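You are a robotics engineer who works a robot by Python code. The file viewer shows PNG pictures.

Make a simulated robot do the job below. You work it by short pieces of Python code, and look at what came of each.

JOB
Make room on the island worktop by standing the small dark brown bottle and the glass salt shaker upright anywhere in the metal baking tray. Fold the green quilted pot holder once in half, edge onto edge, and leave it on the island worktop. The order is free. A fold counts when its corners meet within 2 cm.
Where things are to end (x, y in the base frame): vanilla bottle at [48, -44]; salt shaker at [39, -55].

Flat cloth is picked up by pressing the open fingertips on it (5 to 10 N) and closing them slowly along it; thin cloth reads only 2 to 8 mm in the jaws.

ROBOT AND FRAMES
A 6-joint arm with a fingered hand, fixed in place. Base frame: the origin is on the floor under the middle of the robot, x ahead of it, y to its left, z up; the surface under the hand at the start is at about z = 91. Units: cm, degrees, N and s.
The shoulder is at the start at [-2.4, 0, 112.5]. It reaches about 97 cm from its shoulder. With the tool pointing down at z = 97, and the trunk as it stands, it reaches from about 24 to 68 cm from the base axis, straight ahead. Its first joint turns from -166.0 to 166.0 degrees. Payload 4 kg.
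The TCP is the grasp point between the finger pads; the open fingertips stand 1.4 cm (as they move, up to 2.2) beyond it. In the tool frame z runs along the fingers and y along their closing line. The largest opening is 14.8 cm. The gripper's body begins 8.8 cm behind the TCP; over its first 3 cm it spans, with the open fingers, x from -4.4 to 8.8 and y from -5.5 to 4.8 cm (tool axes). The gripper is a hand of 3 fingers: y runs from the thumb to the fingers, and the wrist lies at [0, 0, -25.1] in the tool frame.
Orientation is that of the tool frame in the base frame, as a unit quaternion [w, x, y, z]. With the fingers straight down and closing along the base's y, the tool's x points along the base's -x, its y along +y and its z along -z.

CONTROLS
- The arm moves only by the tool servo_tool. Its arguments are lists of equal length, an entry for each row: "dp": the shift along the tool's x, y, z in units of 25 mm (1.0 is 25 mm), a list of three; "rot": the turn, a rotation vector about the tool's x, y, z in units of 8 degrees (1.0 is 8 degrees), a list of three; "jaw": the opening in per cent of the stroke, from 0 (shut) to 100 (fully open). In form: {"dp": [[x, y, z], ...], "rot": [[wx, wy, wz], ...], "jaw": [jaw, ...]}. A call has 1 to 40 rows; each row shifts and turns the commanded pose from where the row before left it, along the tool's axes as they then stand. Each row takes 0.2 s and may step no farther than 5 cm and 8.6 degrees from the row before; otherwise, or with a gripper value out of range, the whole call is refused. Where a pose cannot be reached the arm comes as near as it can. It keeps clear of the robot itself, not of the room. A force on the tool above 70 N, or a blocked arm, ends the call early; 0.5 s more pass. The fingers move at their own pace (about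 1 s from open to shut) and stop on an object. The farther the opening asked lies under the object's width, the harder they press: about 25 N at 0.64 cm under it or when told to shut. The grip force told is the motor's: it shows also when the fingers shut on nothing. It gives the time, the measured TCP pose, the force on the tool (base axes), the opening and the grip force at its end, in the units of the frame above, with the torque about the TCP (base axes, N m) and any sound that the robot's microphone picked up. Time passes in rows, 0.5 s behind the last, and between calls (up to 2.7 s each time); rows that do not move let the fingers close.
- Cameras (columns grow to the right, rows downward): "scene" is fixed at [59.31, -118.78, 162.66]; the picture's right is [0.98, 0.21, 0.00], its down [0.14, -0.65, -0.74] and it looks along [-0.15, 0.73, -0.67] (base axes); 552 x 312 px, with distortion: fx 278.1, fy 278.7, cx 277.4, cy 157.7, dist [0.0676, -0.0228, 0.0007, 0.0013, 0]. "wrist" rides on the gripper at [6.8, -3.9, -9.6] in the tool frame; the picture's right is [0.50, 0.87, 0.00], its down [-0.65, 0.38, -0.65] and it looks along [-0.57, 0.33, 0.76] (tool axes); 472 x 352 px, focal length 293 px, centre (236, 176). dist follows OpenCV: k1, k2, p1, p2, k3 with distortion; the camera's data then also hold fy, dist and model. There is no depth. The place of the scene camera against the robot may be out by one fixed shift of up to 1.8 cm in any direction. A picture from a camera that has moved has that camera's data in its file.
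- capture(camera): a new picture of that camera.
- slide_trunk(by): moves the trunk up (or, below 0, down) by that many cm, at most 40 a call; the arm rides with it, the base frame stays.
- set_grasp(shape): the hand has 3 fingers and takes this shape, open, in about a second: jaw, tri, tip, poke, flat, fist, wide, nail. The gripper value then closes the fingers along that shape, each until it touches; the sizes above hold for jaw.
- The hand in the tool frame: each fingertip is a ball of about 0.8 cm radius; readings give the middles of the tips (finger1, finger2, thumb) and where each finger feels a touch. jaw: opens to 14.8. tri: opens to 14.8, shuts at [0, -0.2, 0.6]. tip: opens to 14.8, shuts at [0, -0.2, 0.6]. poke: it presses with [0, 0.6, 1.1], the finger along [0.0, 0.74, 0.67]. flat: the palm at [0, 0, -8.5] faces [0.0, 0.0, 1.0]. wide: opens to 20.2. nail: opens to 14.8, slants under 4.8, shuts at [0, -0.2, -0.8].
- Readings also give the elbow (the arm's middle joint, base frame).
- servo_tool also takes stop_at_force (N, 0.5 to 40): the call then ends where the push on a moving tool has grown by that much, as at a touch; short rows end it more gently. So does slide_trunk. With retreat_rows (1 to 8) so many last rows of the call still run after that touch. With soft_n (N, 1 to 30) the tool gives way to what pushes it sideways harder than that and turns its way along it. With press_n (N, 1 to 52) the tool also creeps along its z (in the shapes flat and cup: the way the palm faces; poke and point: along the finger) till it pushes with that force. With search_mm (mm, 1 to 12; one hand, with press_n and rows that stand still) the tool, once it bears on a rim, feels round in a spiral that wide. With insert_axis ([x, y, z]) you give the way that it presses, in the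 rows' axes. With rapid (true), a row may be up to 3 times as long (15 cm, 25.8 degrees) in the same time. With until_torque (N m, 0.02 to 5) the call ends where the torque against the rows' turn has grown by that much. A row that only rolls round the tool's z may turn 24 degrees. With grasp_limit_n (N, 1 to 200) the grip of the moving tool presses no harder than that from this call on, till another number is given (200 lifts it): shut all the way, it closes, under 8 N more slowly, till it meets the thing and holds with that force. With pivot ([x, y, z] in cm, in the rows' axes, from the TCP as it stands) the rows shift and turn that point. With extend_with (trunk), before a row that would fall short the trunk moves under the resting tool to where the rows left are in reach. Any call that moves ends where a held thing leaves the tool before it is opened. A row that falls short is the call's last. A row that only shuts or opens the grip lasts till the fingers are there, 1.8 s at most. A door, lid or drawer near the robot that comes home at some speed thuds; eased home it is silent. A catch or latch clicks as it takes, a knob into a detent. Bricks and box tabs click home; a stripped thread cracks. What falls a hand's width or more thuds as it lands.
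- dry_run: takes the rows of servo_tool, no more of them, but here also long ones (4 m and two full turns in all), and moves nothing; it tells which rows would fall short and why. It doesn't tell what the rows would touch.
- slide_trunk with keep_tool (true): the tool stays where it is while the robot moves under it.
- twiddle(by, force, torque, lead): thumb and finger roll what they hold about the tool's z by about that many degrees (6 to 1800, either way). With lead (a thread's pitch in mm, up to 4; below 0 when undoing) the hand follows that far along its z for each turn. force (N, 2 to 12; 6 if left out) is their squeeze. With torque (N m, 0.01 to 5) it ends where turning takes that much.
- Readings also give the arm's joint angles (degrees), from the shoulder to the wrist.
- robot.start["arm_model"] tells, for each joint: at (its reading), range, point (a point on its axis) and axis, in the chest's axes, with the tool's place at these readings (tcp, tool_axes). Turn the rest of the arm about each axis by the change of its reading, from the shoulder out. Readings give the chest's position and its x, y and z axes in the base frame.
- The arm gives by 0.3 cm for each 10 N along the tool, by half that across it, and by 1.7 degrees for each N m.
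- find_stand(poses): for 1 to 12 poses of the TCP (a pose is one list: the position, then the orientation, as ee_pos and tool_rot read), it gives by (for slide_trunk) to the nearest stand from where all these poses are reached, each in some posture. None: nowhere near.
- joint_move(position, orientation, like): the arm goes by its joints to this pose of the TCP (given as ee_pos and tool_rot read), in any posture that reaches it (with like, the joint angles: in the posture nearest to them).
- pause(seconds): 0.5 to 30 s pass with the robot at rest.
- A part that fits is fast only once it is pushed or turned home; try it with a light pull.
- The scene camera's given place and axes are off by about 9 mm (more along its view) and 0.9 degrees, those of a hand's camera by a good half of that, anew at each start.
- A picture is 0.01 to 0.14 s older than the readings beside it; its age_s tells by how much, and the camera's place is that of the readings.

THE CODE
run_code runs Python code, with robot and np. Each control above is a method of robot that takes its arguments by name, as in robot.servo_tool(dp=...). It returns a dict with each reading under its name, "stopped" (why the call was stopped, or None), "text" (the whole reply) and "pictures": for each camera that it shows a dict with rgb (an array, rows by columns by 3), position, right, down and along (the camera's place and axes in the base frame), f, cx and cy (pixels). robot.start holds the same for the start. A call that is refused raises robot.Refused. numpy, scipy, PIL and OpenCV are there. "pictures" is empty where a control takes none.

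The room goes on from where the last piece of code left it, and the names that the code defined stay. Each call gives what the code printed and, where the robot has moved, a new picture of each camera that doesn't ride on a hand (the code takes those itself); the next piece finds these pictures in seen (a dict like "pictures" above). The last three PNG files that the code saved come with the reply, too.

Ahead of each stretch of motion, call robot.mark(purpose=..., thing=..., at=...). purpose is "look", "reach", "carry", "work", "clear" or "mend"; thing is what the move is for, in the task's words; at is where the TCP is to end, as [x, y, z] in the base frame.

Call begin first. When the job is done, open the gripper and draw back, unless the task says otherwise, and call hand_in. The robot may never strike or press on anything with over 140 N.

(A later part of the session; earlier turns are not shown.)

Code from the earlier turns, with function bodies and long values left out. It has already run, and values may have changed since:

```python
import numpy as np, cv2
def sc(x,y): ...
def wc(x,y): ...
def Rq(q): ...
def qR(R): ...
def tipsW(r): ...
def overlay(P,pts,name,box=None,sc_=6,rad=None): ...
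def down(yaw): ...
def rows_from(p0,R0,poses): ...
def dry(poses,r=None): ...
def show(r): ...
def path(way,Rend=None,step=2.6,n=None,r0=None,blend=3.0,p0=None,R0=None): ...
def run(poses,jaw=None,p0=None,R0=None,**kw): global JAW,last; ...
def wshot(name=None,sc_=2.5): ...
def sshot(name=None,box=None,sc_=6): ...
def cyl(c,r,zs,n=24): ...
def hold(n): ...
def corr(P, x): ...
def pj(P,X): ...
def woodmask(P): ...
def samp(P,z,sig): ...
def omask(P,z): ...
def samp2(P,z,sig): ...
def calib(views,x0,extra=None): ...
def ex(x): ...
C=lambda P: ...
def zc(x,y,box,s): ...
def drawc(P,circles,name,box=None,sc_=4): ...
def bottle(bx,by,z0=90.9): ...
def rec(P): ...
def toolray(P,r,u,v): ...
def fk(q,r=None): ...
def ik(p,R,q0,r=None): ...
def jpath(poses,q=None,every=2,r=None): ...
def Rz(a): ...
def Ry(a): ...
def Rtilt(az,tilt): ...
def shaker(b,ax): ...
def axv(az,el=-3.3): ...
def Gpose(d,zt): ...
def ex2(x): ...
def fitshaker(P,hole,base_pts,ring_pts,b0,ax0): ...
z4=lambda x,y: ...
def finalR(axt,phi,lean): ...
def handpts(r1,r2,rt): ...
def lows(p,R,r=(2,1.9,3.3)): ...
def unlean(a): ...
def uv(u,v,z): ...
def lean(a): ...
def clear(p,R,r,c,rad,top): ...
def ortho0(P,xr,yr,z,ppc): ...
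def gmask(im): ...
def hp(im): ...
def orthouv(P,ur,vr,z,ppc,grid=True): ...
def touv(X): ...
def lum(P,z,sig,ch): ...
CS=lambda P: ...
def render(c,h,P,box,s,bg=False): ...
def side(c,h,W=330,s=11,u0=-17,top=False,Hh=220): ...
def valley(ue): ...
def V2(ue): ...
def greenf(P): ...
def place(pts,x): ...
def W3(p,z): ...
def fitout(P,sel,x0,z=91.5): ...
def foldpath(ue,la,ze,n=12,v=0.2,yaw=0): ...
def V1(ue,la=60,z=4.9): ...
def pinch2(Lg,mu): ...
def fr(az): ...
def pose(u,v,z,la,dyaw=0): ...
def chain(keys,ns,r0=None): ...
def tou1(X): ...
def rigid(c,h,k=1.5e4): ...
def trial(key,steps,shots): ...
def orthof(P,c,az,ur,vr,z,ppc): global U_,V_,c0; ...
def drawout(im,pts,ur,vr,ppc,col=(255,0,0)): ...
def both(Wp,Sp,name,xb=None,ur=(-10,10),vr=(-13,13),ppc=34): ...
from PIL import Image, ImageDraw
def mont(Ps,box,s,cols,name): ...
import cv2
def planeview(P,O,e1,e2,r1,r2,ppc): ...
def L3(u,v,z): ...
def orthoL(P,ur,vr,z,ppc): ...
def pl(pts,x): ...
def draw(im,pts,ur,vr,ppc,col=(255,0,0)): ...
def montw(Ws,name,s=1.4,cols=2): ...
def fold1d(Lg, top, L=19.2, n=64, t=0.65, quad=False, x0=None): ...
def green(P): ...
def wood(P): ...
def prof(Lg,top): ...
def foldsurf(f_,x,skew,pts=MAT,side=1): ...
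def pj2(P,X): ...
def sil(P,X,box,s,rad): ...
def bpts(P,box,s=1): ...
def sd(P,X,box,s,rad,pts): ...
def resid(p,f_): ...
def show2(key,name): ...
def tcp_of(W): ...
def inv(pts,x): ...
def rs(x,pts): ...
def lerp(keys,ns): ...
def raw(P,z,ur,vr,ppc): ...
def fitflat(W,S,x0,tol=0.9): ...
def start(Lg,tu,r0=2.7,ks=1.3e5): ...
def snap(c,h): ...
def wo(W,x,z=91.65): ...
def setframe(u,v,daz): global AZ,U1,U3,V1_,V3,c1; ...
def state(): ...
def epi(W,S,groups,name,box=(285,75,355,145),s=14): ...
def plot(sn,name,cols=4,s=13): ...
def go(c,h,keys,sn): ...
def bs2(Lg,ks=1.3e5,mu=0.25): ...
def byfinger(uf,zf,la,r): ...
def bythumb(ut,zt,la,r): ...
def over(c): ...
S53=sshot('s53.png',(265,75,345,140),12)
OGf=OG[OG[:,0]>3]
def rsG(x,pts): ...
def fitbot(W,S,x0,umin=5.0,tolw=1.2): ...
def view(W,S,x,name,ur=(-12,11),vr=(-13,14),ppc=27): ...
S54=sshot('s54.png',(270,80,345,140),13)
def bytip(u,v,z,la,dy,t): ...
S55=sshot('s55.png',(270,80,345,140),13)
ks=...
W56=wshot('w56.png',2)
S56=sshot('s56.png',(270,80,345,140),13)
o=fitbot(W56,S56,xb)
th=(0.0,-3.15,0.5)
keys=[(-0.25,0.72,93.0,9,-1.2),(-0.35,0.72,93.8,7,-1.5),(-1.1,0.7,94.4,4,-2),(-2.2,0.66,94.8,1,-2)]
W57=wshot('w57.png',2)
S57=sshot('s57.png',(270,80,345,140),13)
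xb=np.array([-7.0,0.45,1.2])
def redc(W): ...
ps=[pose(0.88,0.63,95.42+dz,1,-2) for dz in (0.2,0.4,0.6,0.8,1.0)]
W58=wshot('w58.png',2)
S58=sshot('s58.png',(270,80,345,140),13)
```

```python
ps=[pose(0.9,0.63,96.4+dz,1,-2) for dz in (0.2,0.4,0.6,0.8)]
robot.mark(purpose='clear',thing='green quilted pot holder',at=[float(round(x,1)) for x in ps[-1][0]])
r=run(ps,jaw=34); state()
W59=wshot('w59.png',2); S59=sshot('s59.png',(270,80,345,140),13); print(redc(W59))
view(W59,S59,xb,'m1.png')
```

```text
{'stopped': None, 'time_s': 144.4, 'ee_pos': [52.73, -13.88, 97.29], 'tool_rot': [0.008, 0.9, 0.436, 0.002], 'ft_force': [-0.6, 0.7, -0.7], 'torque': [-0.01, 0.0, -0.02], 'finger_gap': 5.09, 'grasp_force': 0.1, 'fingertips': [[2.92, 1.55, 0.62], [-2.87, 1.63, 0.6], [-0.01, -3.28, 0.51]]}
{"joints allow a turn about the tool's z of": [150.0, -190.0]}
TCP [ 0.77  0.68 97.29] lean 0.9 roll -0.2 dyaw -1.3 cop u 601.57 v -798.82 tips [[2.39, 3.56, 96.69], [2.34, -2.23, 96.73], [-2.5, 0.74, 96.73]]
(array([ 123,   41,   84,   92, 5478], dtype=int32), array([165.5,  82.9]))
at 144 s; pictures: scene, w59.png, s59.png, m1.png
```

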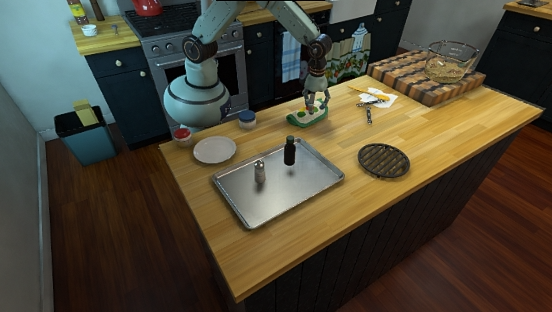

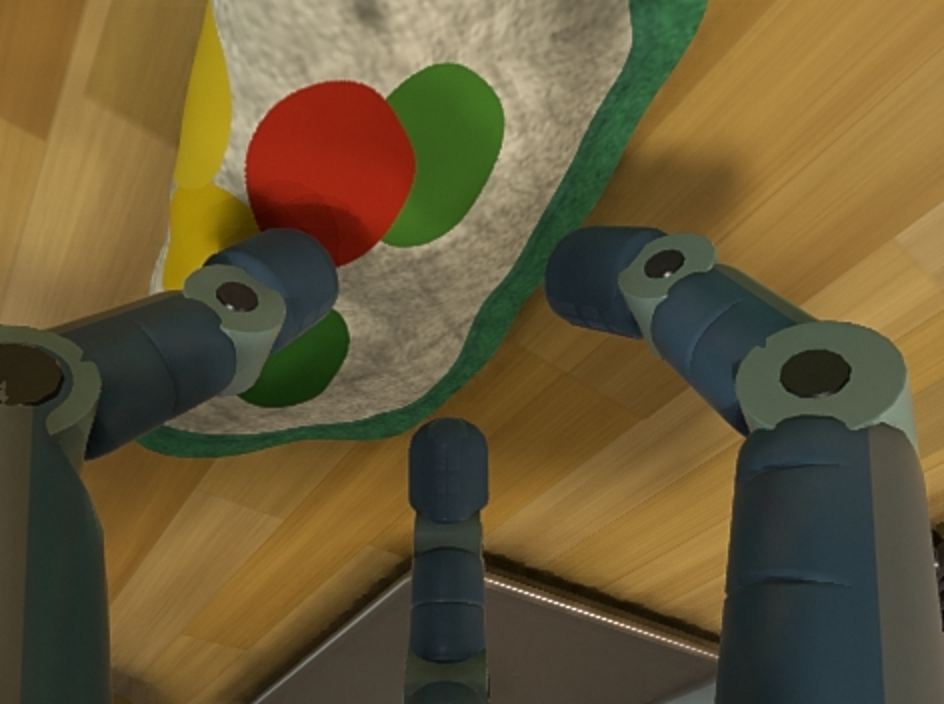

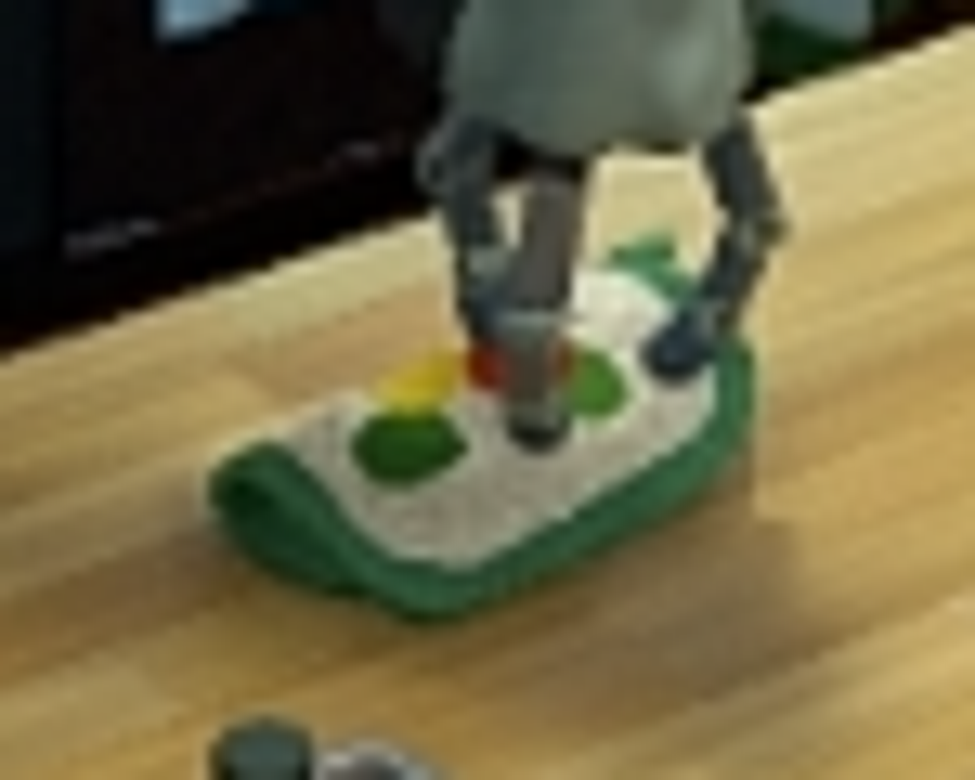

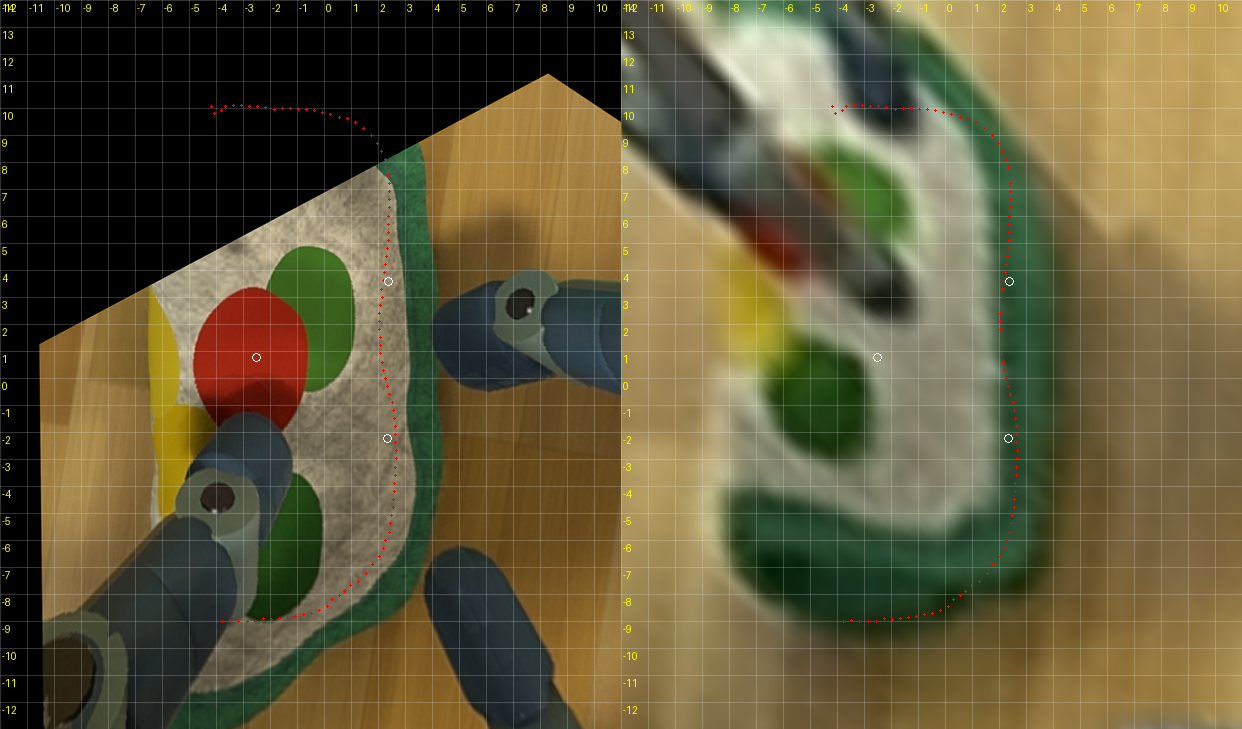

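```python
def avgS(n=8):
    A=[robot.capture(camera='scene')['pictures']['scene'] for _ in range(n)]
    P=dict(A[0]); P['rgb']=np.clip(np.mean([a['rgb'].astype(float) for a in A],0),0,255).astype(np.uint8); return P
S60=avgS()
ur=(-10,6);vr=(-12,-2);ppc=44
ims=[]
for S,x in ((S53,[-5.8,.45,1.2]),(S54,[-5.8,.45,1.2]),(S55,[-5.8,.45,1.2]),(S56,xb),(S57,xb),(S60,xb)):
    im=orthoL(CS(S),ur,vr,91.2,ppc).point(lambda x:int(255*(x/255)**0.65)); draw(im,pl(OGf,x),ur,vr,ppc); ims.append(im)
M=Image.new('RGB',(ims[0].width*2,ims[0].height*3))
for i,im in enumerate(ims): M.paste(im,((i%2)*im.width,(i//2)*im.height))
M.save('m1.png')
```

```text
at 144 s; pictures: m1.png
```

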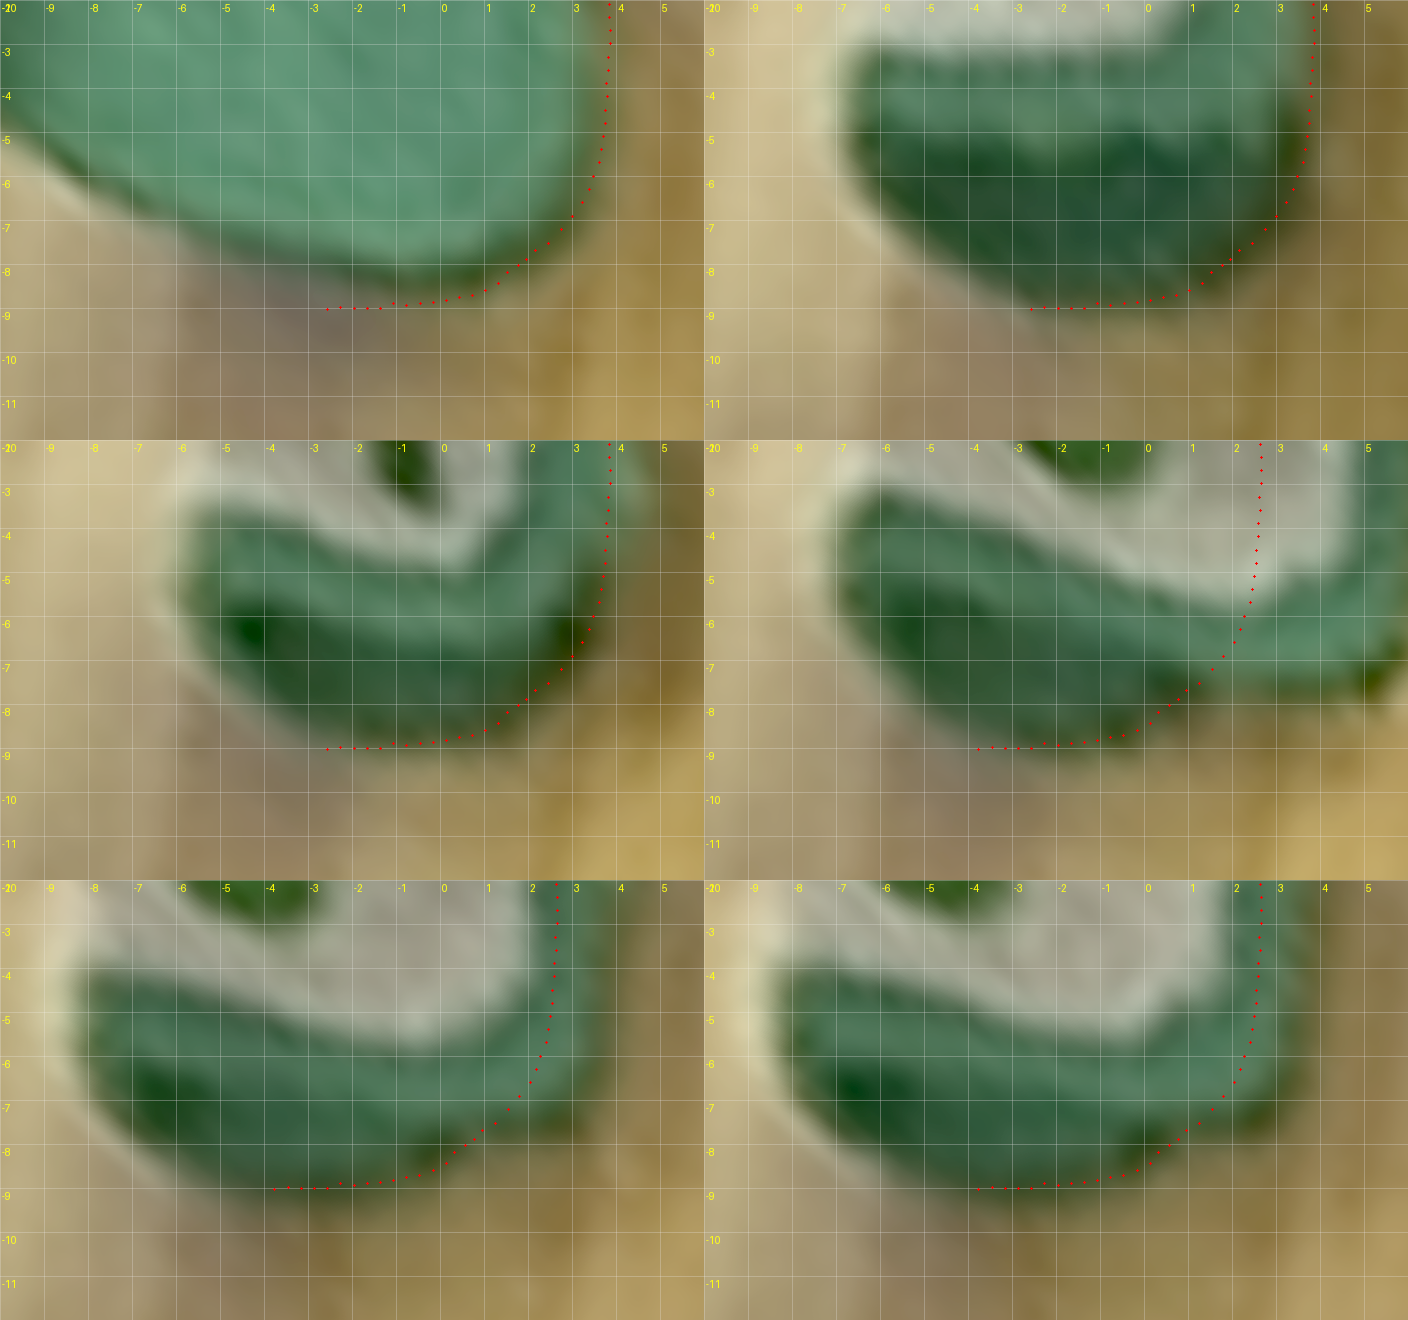

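```python
ks=[(0.85,96.6),(0.9,96.0),(0.85,95.55),(0.55,95.45),(0.2,95.45),(-0.1,95.5),(-0.15,95.8),(-0.15,96.1),(-0.15,96.35)]
ps=[pose(u,0.66,z,1,-2) for u,z in ks]
robot.mark(purpose='work',thing='green quilted pot holder',at=[float(round(x,1)) for x in ps[-1][0]])
r=run(ps,jaw=34); state()
W61=wshot('w61.png',2); S61=avgS(); print(redc(W61))
xb=np.array([-7.3,0.45,1.2]); view(W61,S61,xb,'m1.png')
ur=(-10,6);vr=(-12,-2);ppc=44
ims=[]
for S in (S60,S61):
    im=orthoL(CS(S),ur,vr,91.2,ppc).point(lambda x:int(255*(x/255)**0.65)); draw(im,pl(OGf,xb),ur,vr,ppc); ims.append(im)
M=Image.new('RGB',(ims[0].width*2,ims[0].height))
for i,im in enumerate(ims): M.paste(im,(i*im.width,0))
M.save('m2.png')
```

```text
{'stopped': None, 'time_s': 146.6, 'ee_pos': [52.1, -13.45, 96.32], 'tool_rot': [0.007, 0.897, 0.442, 0.002], 'ft_force': [-0.2, -1.0, 0.6], 'torque': [-0.04, -0.02, 0.02], 'finger_gap': 5.09, 'grasp_force': 0.0, 'fingertips': [[2.92, 1.55, 0.62], [-2.87, 1.63, 0.6], [-0.01, -3.28, 0.51]]}
{"joints allow a turn about the tool's z of": [150.0, -190.0]}
TCP [ 0.    0.64 96.32] lean 0.8 roll -0.2 dyaw -0.6 cop u 6.67 v -3.32 tips [[1.59, 3.55, 95.71], [1.61, -2.24, 95.75], [-3.27, 0.66, 95.76]]
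(array([ 113,   45,   90,   96, 5699], dtype=int32), array([158.7,  86.5]))
at 147 s; pictures: scene, w61.png, m1.png, m2.png
```

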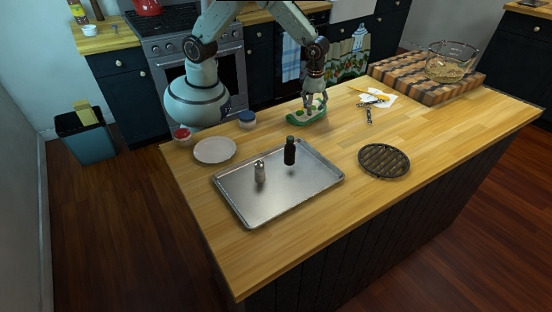

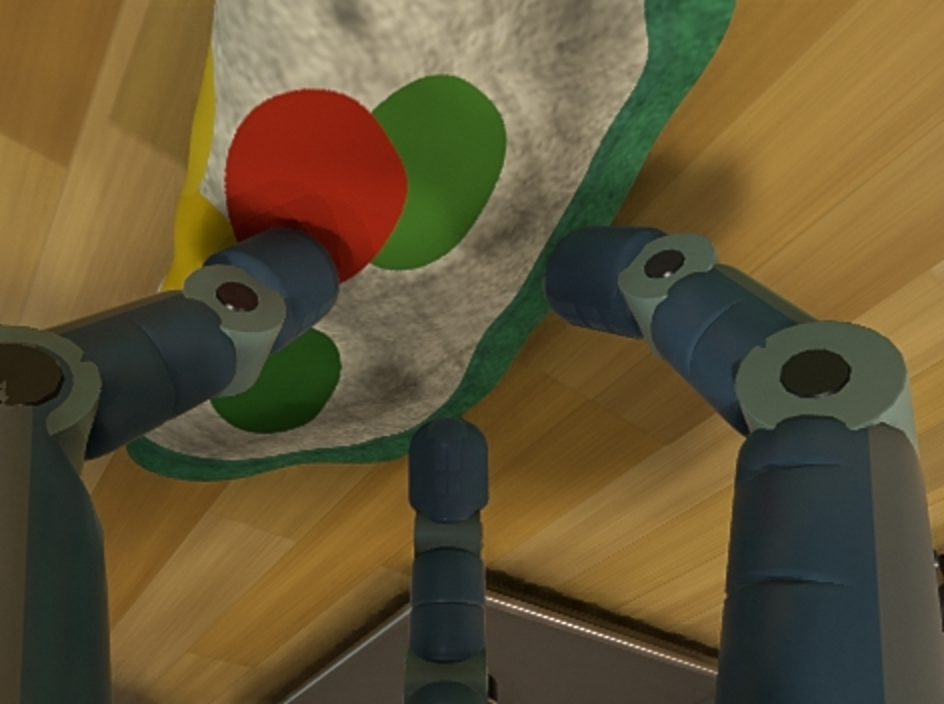

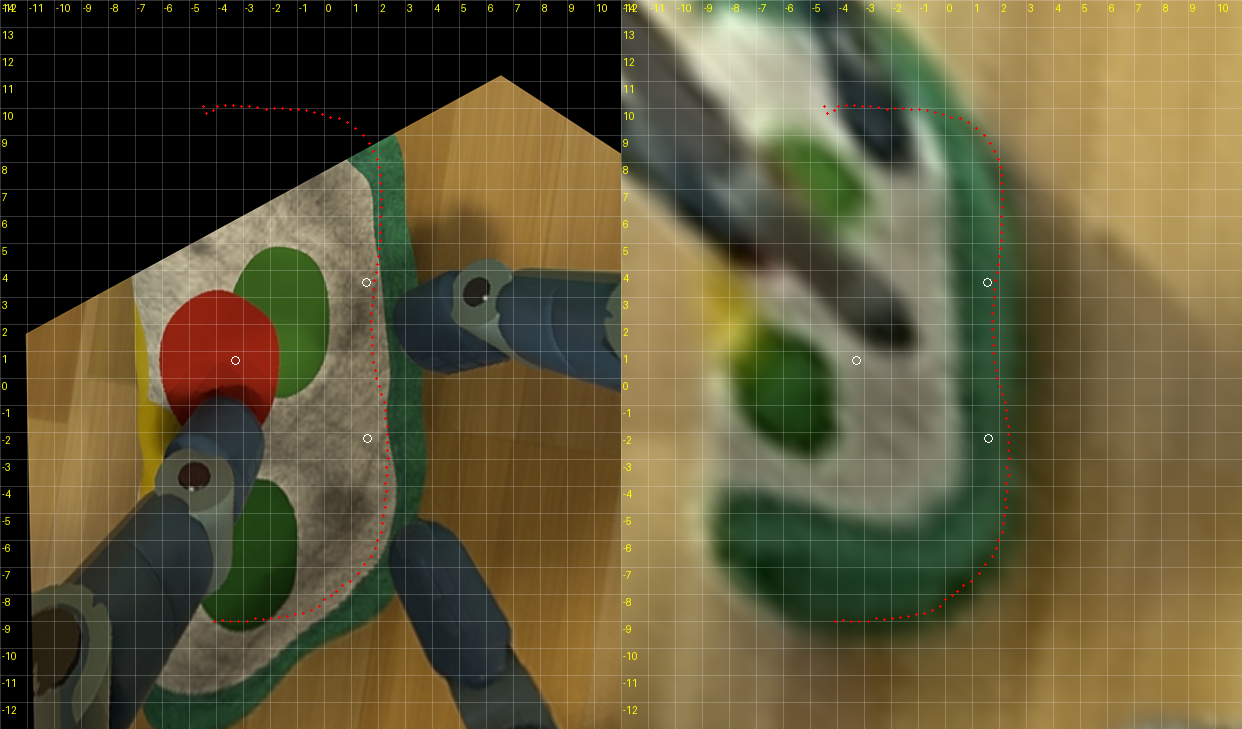

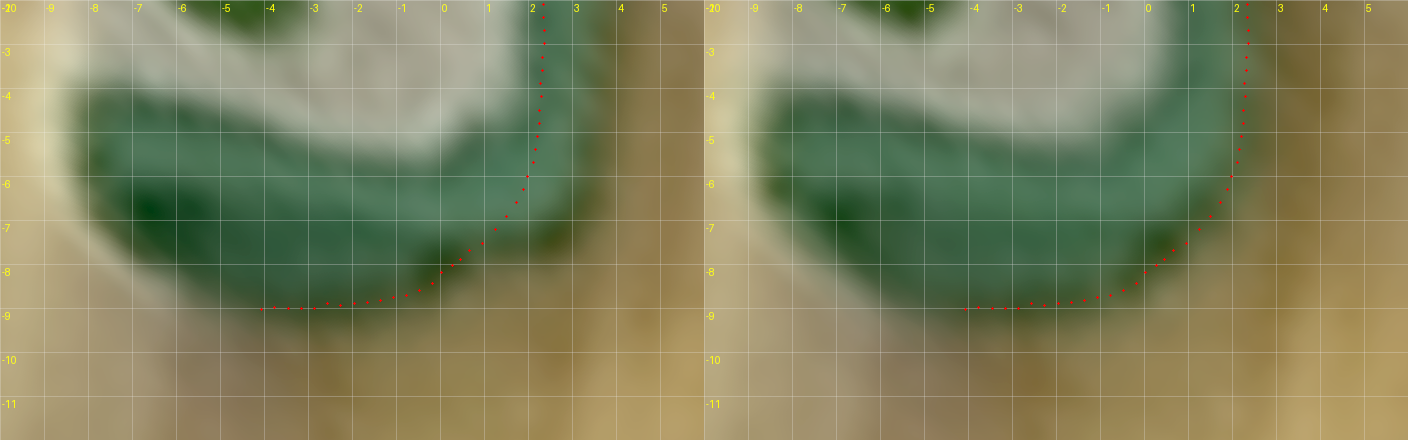

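```python
ps=[pose(-0.1,0.66,96.35+dz,1,-2) for dz in (0.25,0.5,0.75,1.0)]
robot.mark(purpose='clear',thing='green quilted pot holder',at=[float(round(x,1)) for x in ps[-1][0]])
r=run(ps,jaw=34); state()
W62=wshot('w62.png',2); S62=avgS(); print(redc(W62))
view(W62,S62,xb,'m1.png')
mont([S60,S61,S62],(283,92,338,135),9,3,'m2.png')
```

```text
{'stopped': None, 'time_s': 147.6, 'ee_pos': [51.83, -13.31, 97.45], 'tool_rot': [0.008, 0.9, 0.437, 0.006], 'ft_force': [-0.1, -0.2, 0.6], 'torque': [-0.01, 0.04, -0.01], 'finger_gap': 5.09, 'grasp_force': 0.0, 'fingertips': [[2.92, 1.55, 0.62], [-2.87, 1.63, 0.6], [-0.01, -3.28, 0.51]]}
{"joints allow a turn about the tool's z of": [150.0, -190.0]}
TCP [-0.3   0.59 97.45] lean 1.1 roll 0.2 dyaw -1.2 cop u -4.32 v -5.34 tips [[1.33, 3.48, 96.87], [1.28, -2.31, 96.87], [-3.56, 0.66, 96.88]]
(array([ 121,   39,   84,   94, 5634], dtype=int32), array([162.7,  81.9]))
at 148 s; pictures: scene, w62.png, m1.png, m2.png
```

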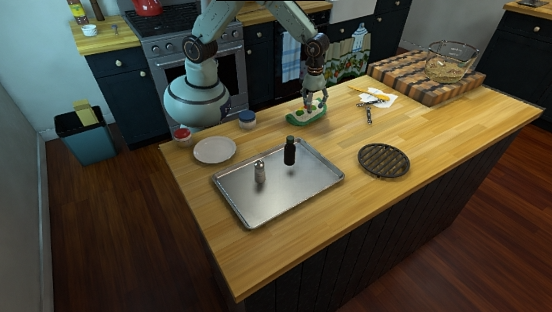

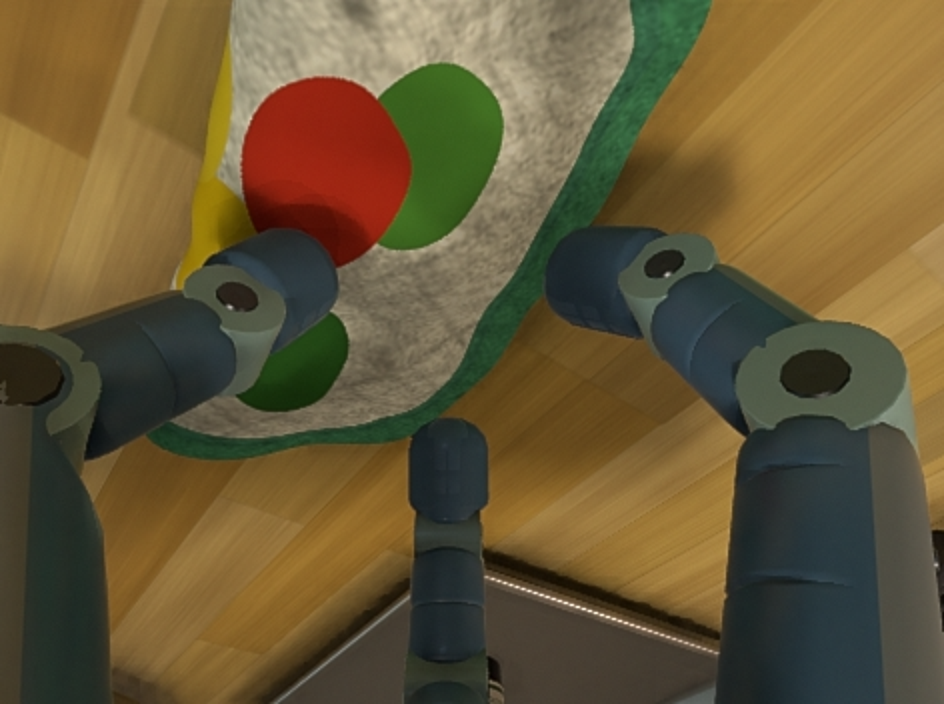

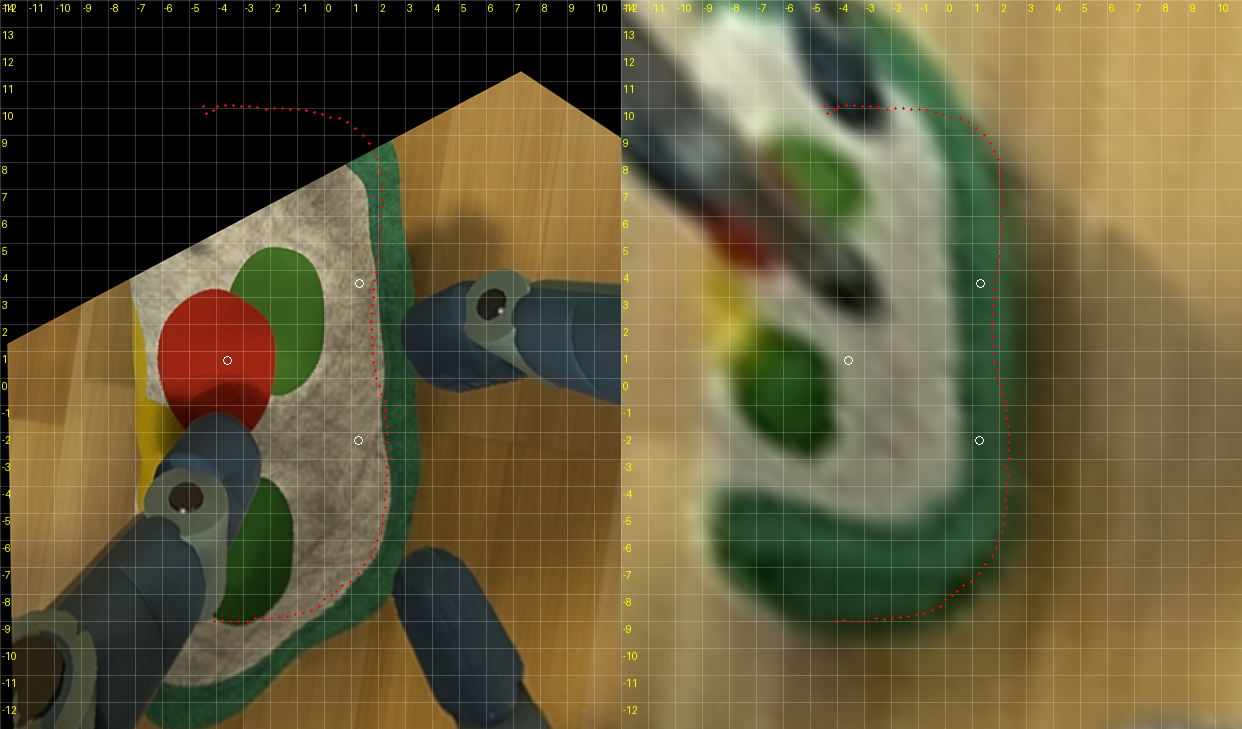

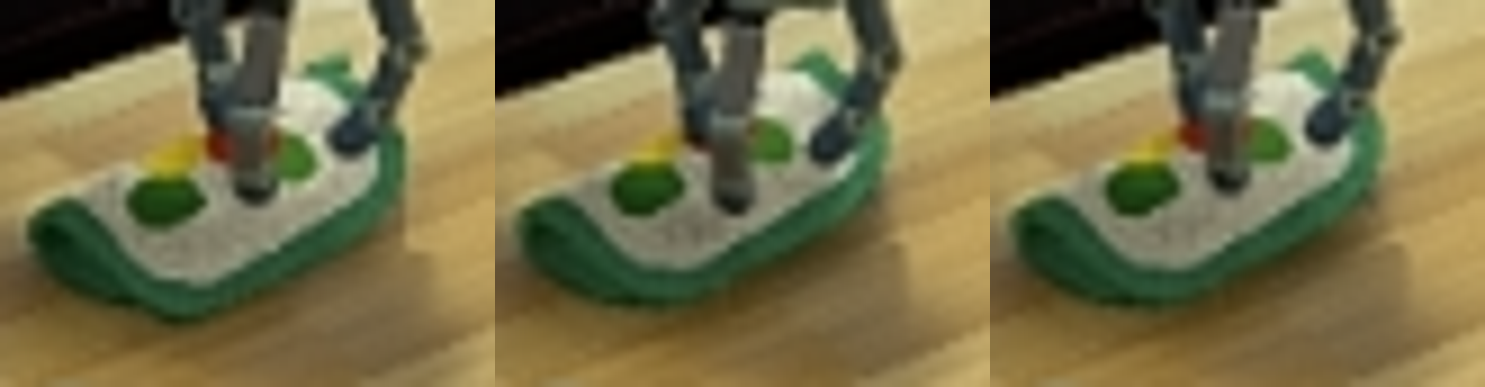

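```python
r=robot.pause(seconds=4); print(r['time_s'],r['ee_pos'])
W63=wshot('w63.png',2); print(redc(W62),redc(W63))
def gb(W):
    m=green(W).astype(float); return [round(float(np.nonzero(m[y,:380]*(np.arange(380)>(300 if y<40 else 280)))[0].max()),1) for y in (5,20,35,60,80)]
print(gb(W62),gb(W63))
a=cv2.cvtColor(W62['rgb'],cv2.COLOR_RGB2GRAY).astype(np.float32); b=cv2.cvtColor(W63['rgb'],cv2.COLOR_RGB2GRAY).astype(np.float32)
for nm,(x0,y0,x1,y1) in dict(edge=(260,0,370,100),spots=(110,20,260,110),table=(0,0,90,150)).items():
    M=np.eye(2,3,dtype=np.float32); cc_,M=cv2.findTransformECC(a[y0:y1,x0:x1],b[y0:y1,x0:x1],M,cv2.MOTION_TRANSLATION); print(nm,np.round(M[:,2],3),round(cc_,4))
```

```text
151.6 [51.82, -13.32, 97.42]
(array([ 121,   39,   84,   94, 5634], dtype=int32), array([162.7,  81.9])) (array([ 121,   39,   84,   94, 5637], dtype=int32), array([162.7,  81.8]))
[353.0, 347.0, 338.0, 322.0, 312.0] [354.0, 347.0, 338.0, 322.0, 312.0]
edge [0.25 0.02] 0.992
spots [ 0.02 -0.06] 0.9995
table [-0.09  0.  ] 0.9954
at 152 s; pictures: scene, w63.png
```

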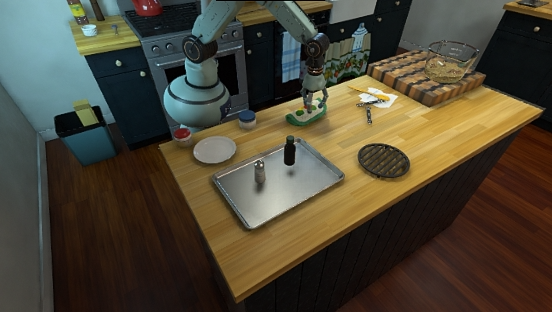

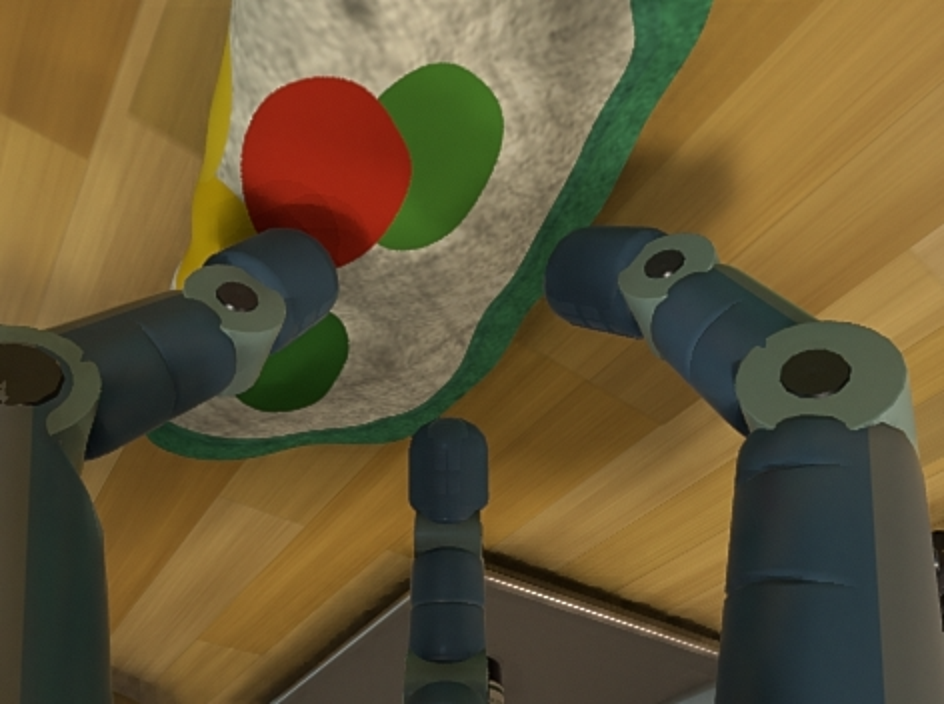

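```python
ks=[(-0.3,0.7,98.6),(-0.35,1.2,100.2),(-0.6,2.6,101.7),(-1.1,5,102.6),(-1.7,8,103),(-2.3,11.2,103),(-2.9,14.4,103),(-3.5,17.4,103),(-3.85,19.7,103),(-4,21,103)]
ps=[pose(u,v,z,0.5,-2) for u,v,z in ks]
print(dry(ps))
robot.mark(purpose='clear',thing='green quilted pot holder',at=[float(round(x,1)) for x in ps[-1][0]])
r=run(ps,jaw=[34,34,34,50,70,90,100,100,100,100]); state()
W64=wshot('w64.png',2); S64=avgS()
view(W64,S64,xb,'m1.png')
```

```text
every row is in reach
fingertips at the last pose, as now bent (base frame): [[64.3, 6.5, 102.3], [60.7, 1.9, 102.3], [58.6, 7.2, 102.3]]
{'stopped': None, 'time_s': 154.0, 'ee_pos': [61.06, 5.22, 102.91], 'tool_rot': [0.007, 0.898, 0.441, 0.0], 'ft_force': [-0.5, -0.5, -0.1], 'torque': [-0.06, -0.01, 0.01], 'finger_gap': 14.77, 'grasp_force': 0.0, 'fingertips': [[7.06, 4.13, 0.54], [-7.12, 4.1, 0.63], [0.0, -8.19, 0.49]]}
{"joints allow a turn about the tool's z of": [130.0, -210.0]}
TCP [ -4.07  20.95 102.91] lean 0.7 roll -0.4 dyaw -0.7 cop u 4408.24 v -4191.35 tips [[0.15, 27.95, 102.38], [-0.05, 13.77, 102.38], [-12.25, 21.05, 102.32]]
at 154 s; pictures: scene, w64.png, m1.png
```

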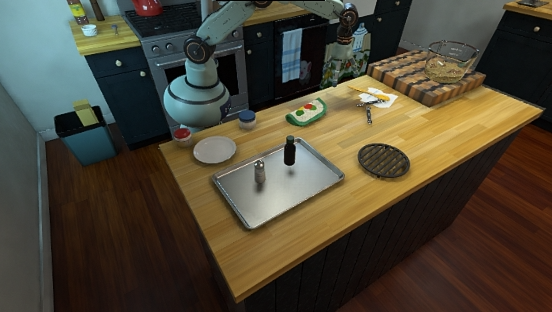

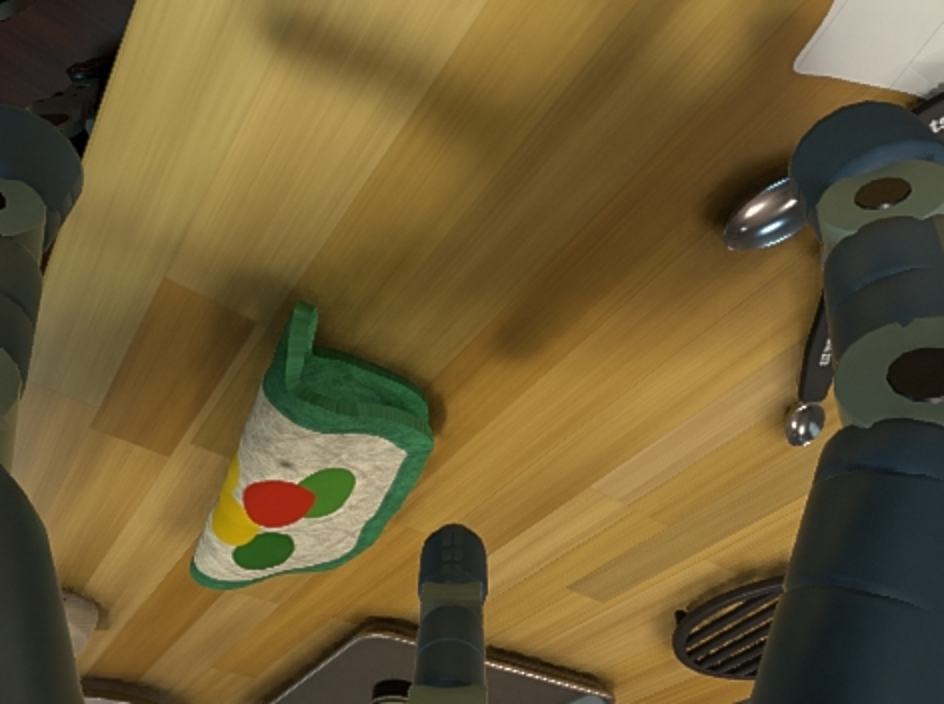

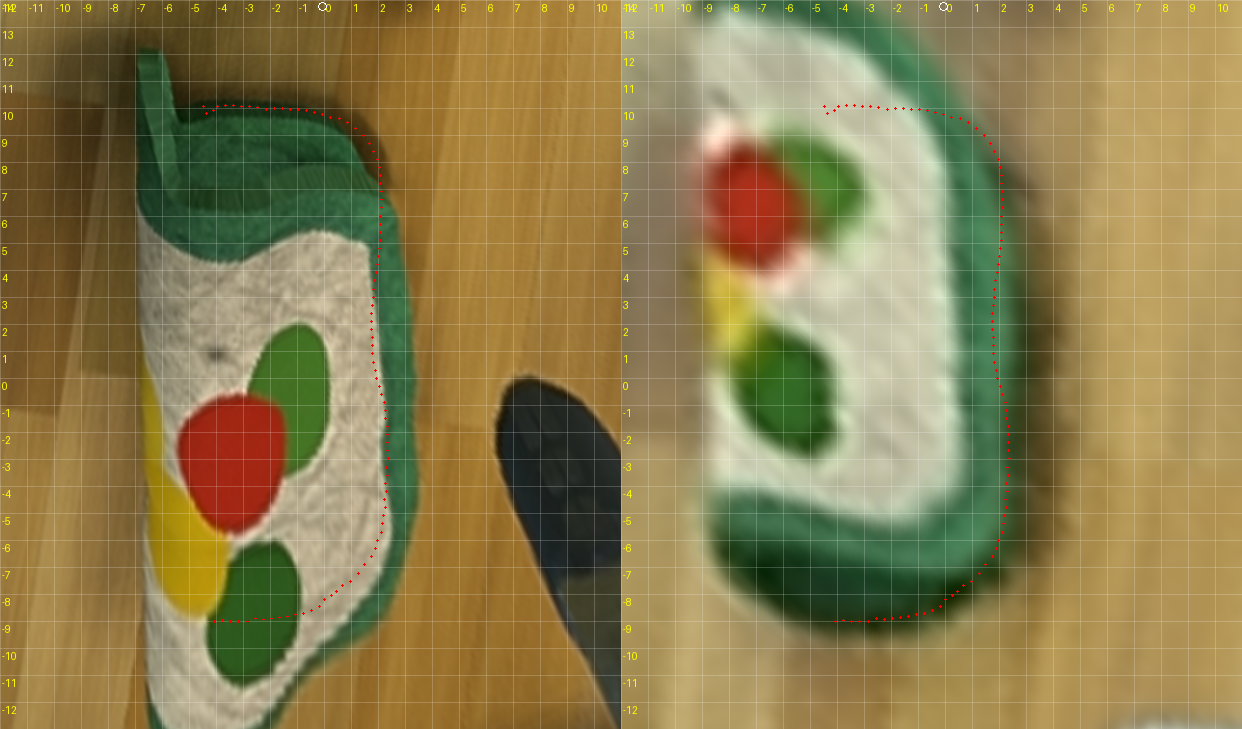

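```python
def avgW(n=8):
    A=[robot.capture(camera='wrist')['pictures']['wrist'] for _ in range(n)]
    P=dict(A[0]); P['rgb']=np.clip(np.mean([a['rgb'].astype(float) for a in A],0),0,255).astype(np.uint8); return P
W65=avgW()
def zoom(P,box,s,g=0.7,step=10):
    im=Image.fromarray(P['rgb']).crop(box).resize(((box[2]-box[0])*s,(box[3]-box[1])*s),Image.BICUBIC).point(lambda x:int(255*(x/255)**g)); d=ImageDraw.Draw(im,'RGBA')
    for x in range(-(-box[0]//step)*step,box[2],step): X=(x+.5-box[0])*s; d.line([(X,0),(X,im.height)],fill=(255,255,255,50)); d.text((X+2,2),str(x),fill=(255,255,0,255))
    for y in range(-(-box[1]//step)*step,box[3],step): Y=(y+.5-box[1])*s; d.line([(0,Y),(im.width,Y)],fill=(255,255,255,50)); d.text((2,Y+2),str(y),fill=(255,255,0,255))
    return im
zoom(W65,(125,145,230,240),11).save('m1.png')
zoom(W65,(90,215,230,300),9).save('m2.png')
zoom(S64,(283,94,333,130),24,step=5).save('m3.png')
print(tou1(C(W65)['position']),tou1(C(W63)['position']))
```

```text
[[ -7.81  28.79 112.42]] [[ -4.03   8.31 106.84]]
at 154 s; pictures: m1.png, m2.png, m3.png
```

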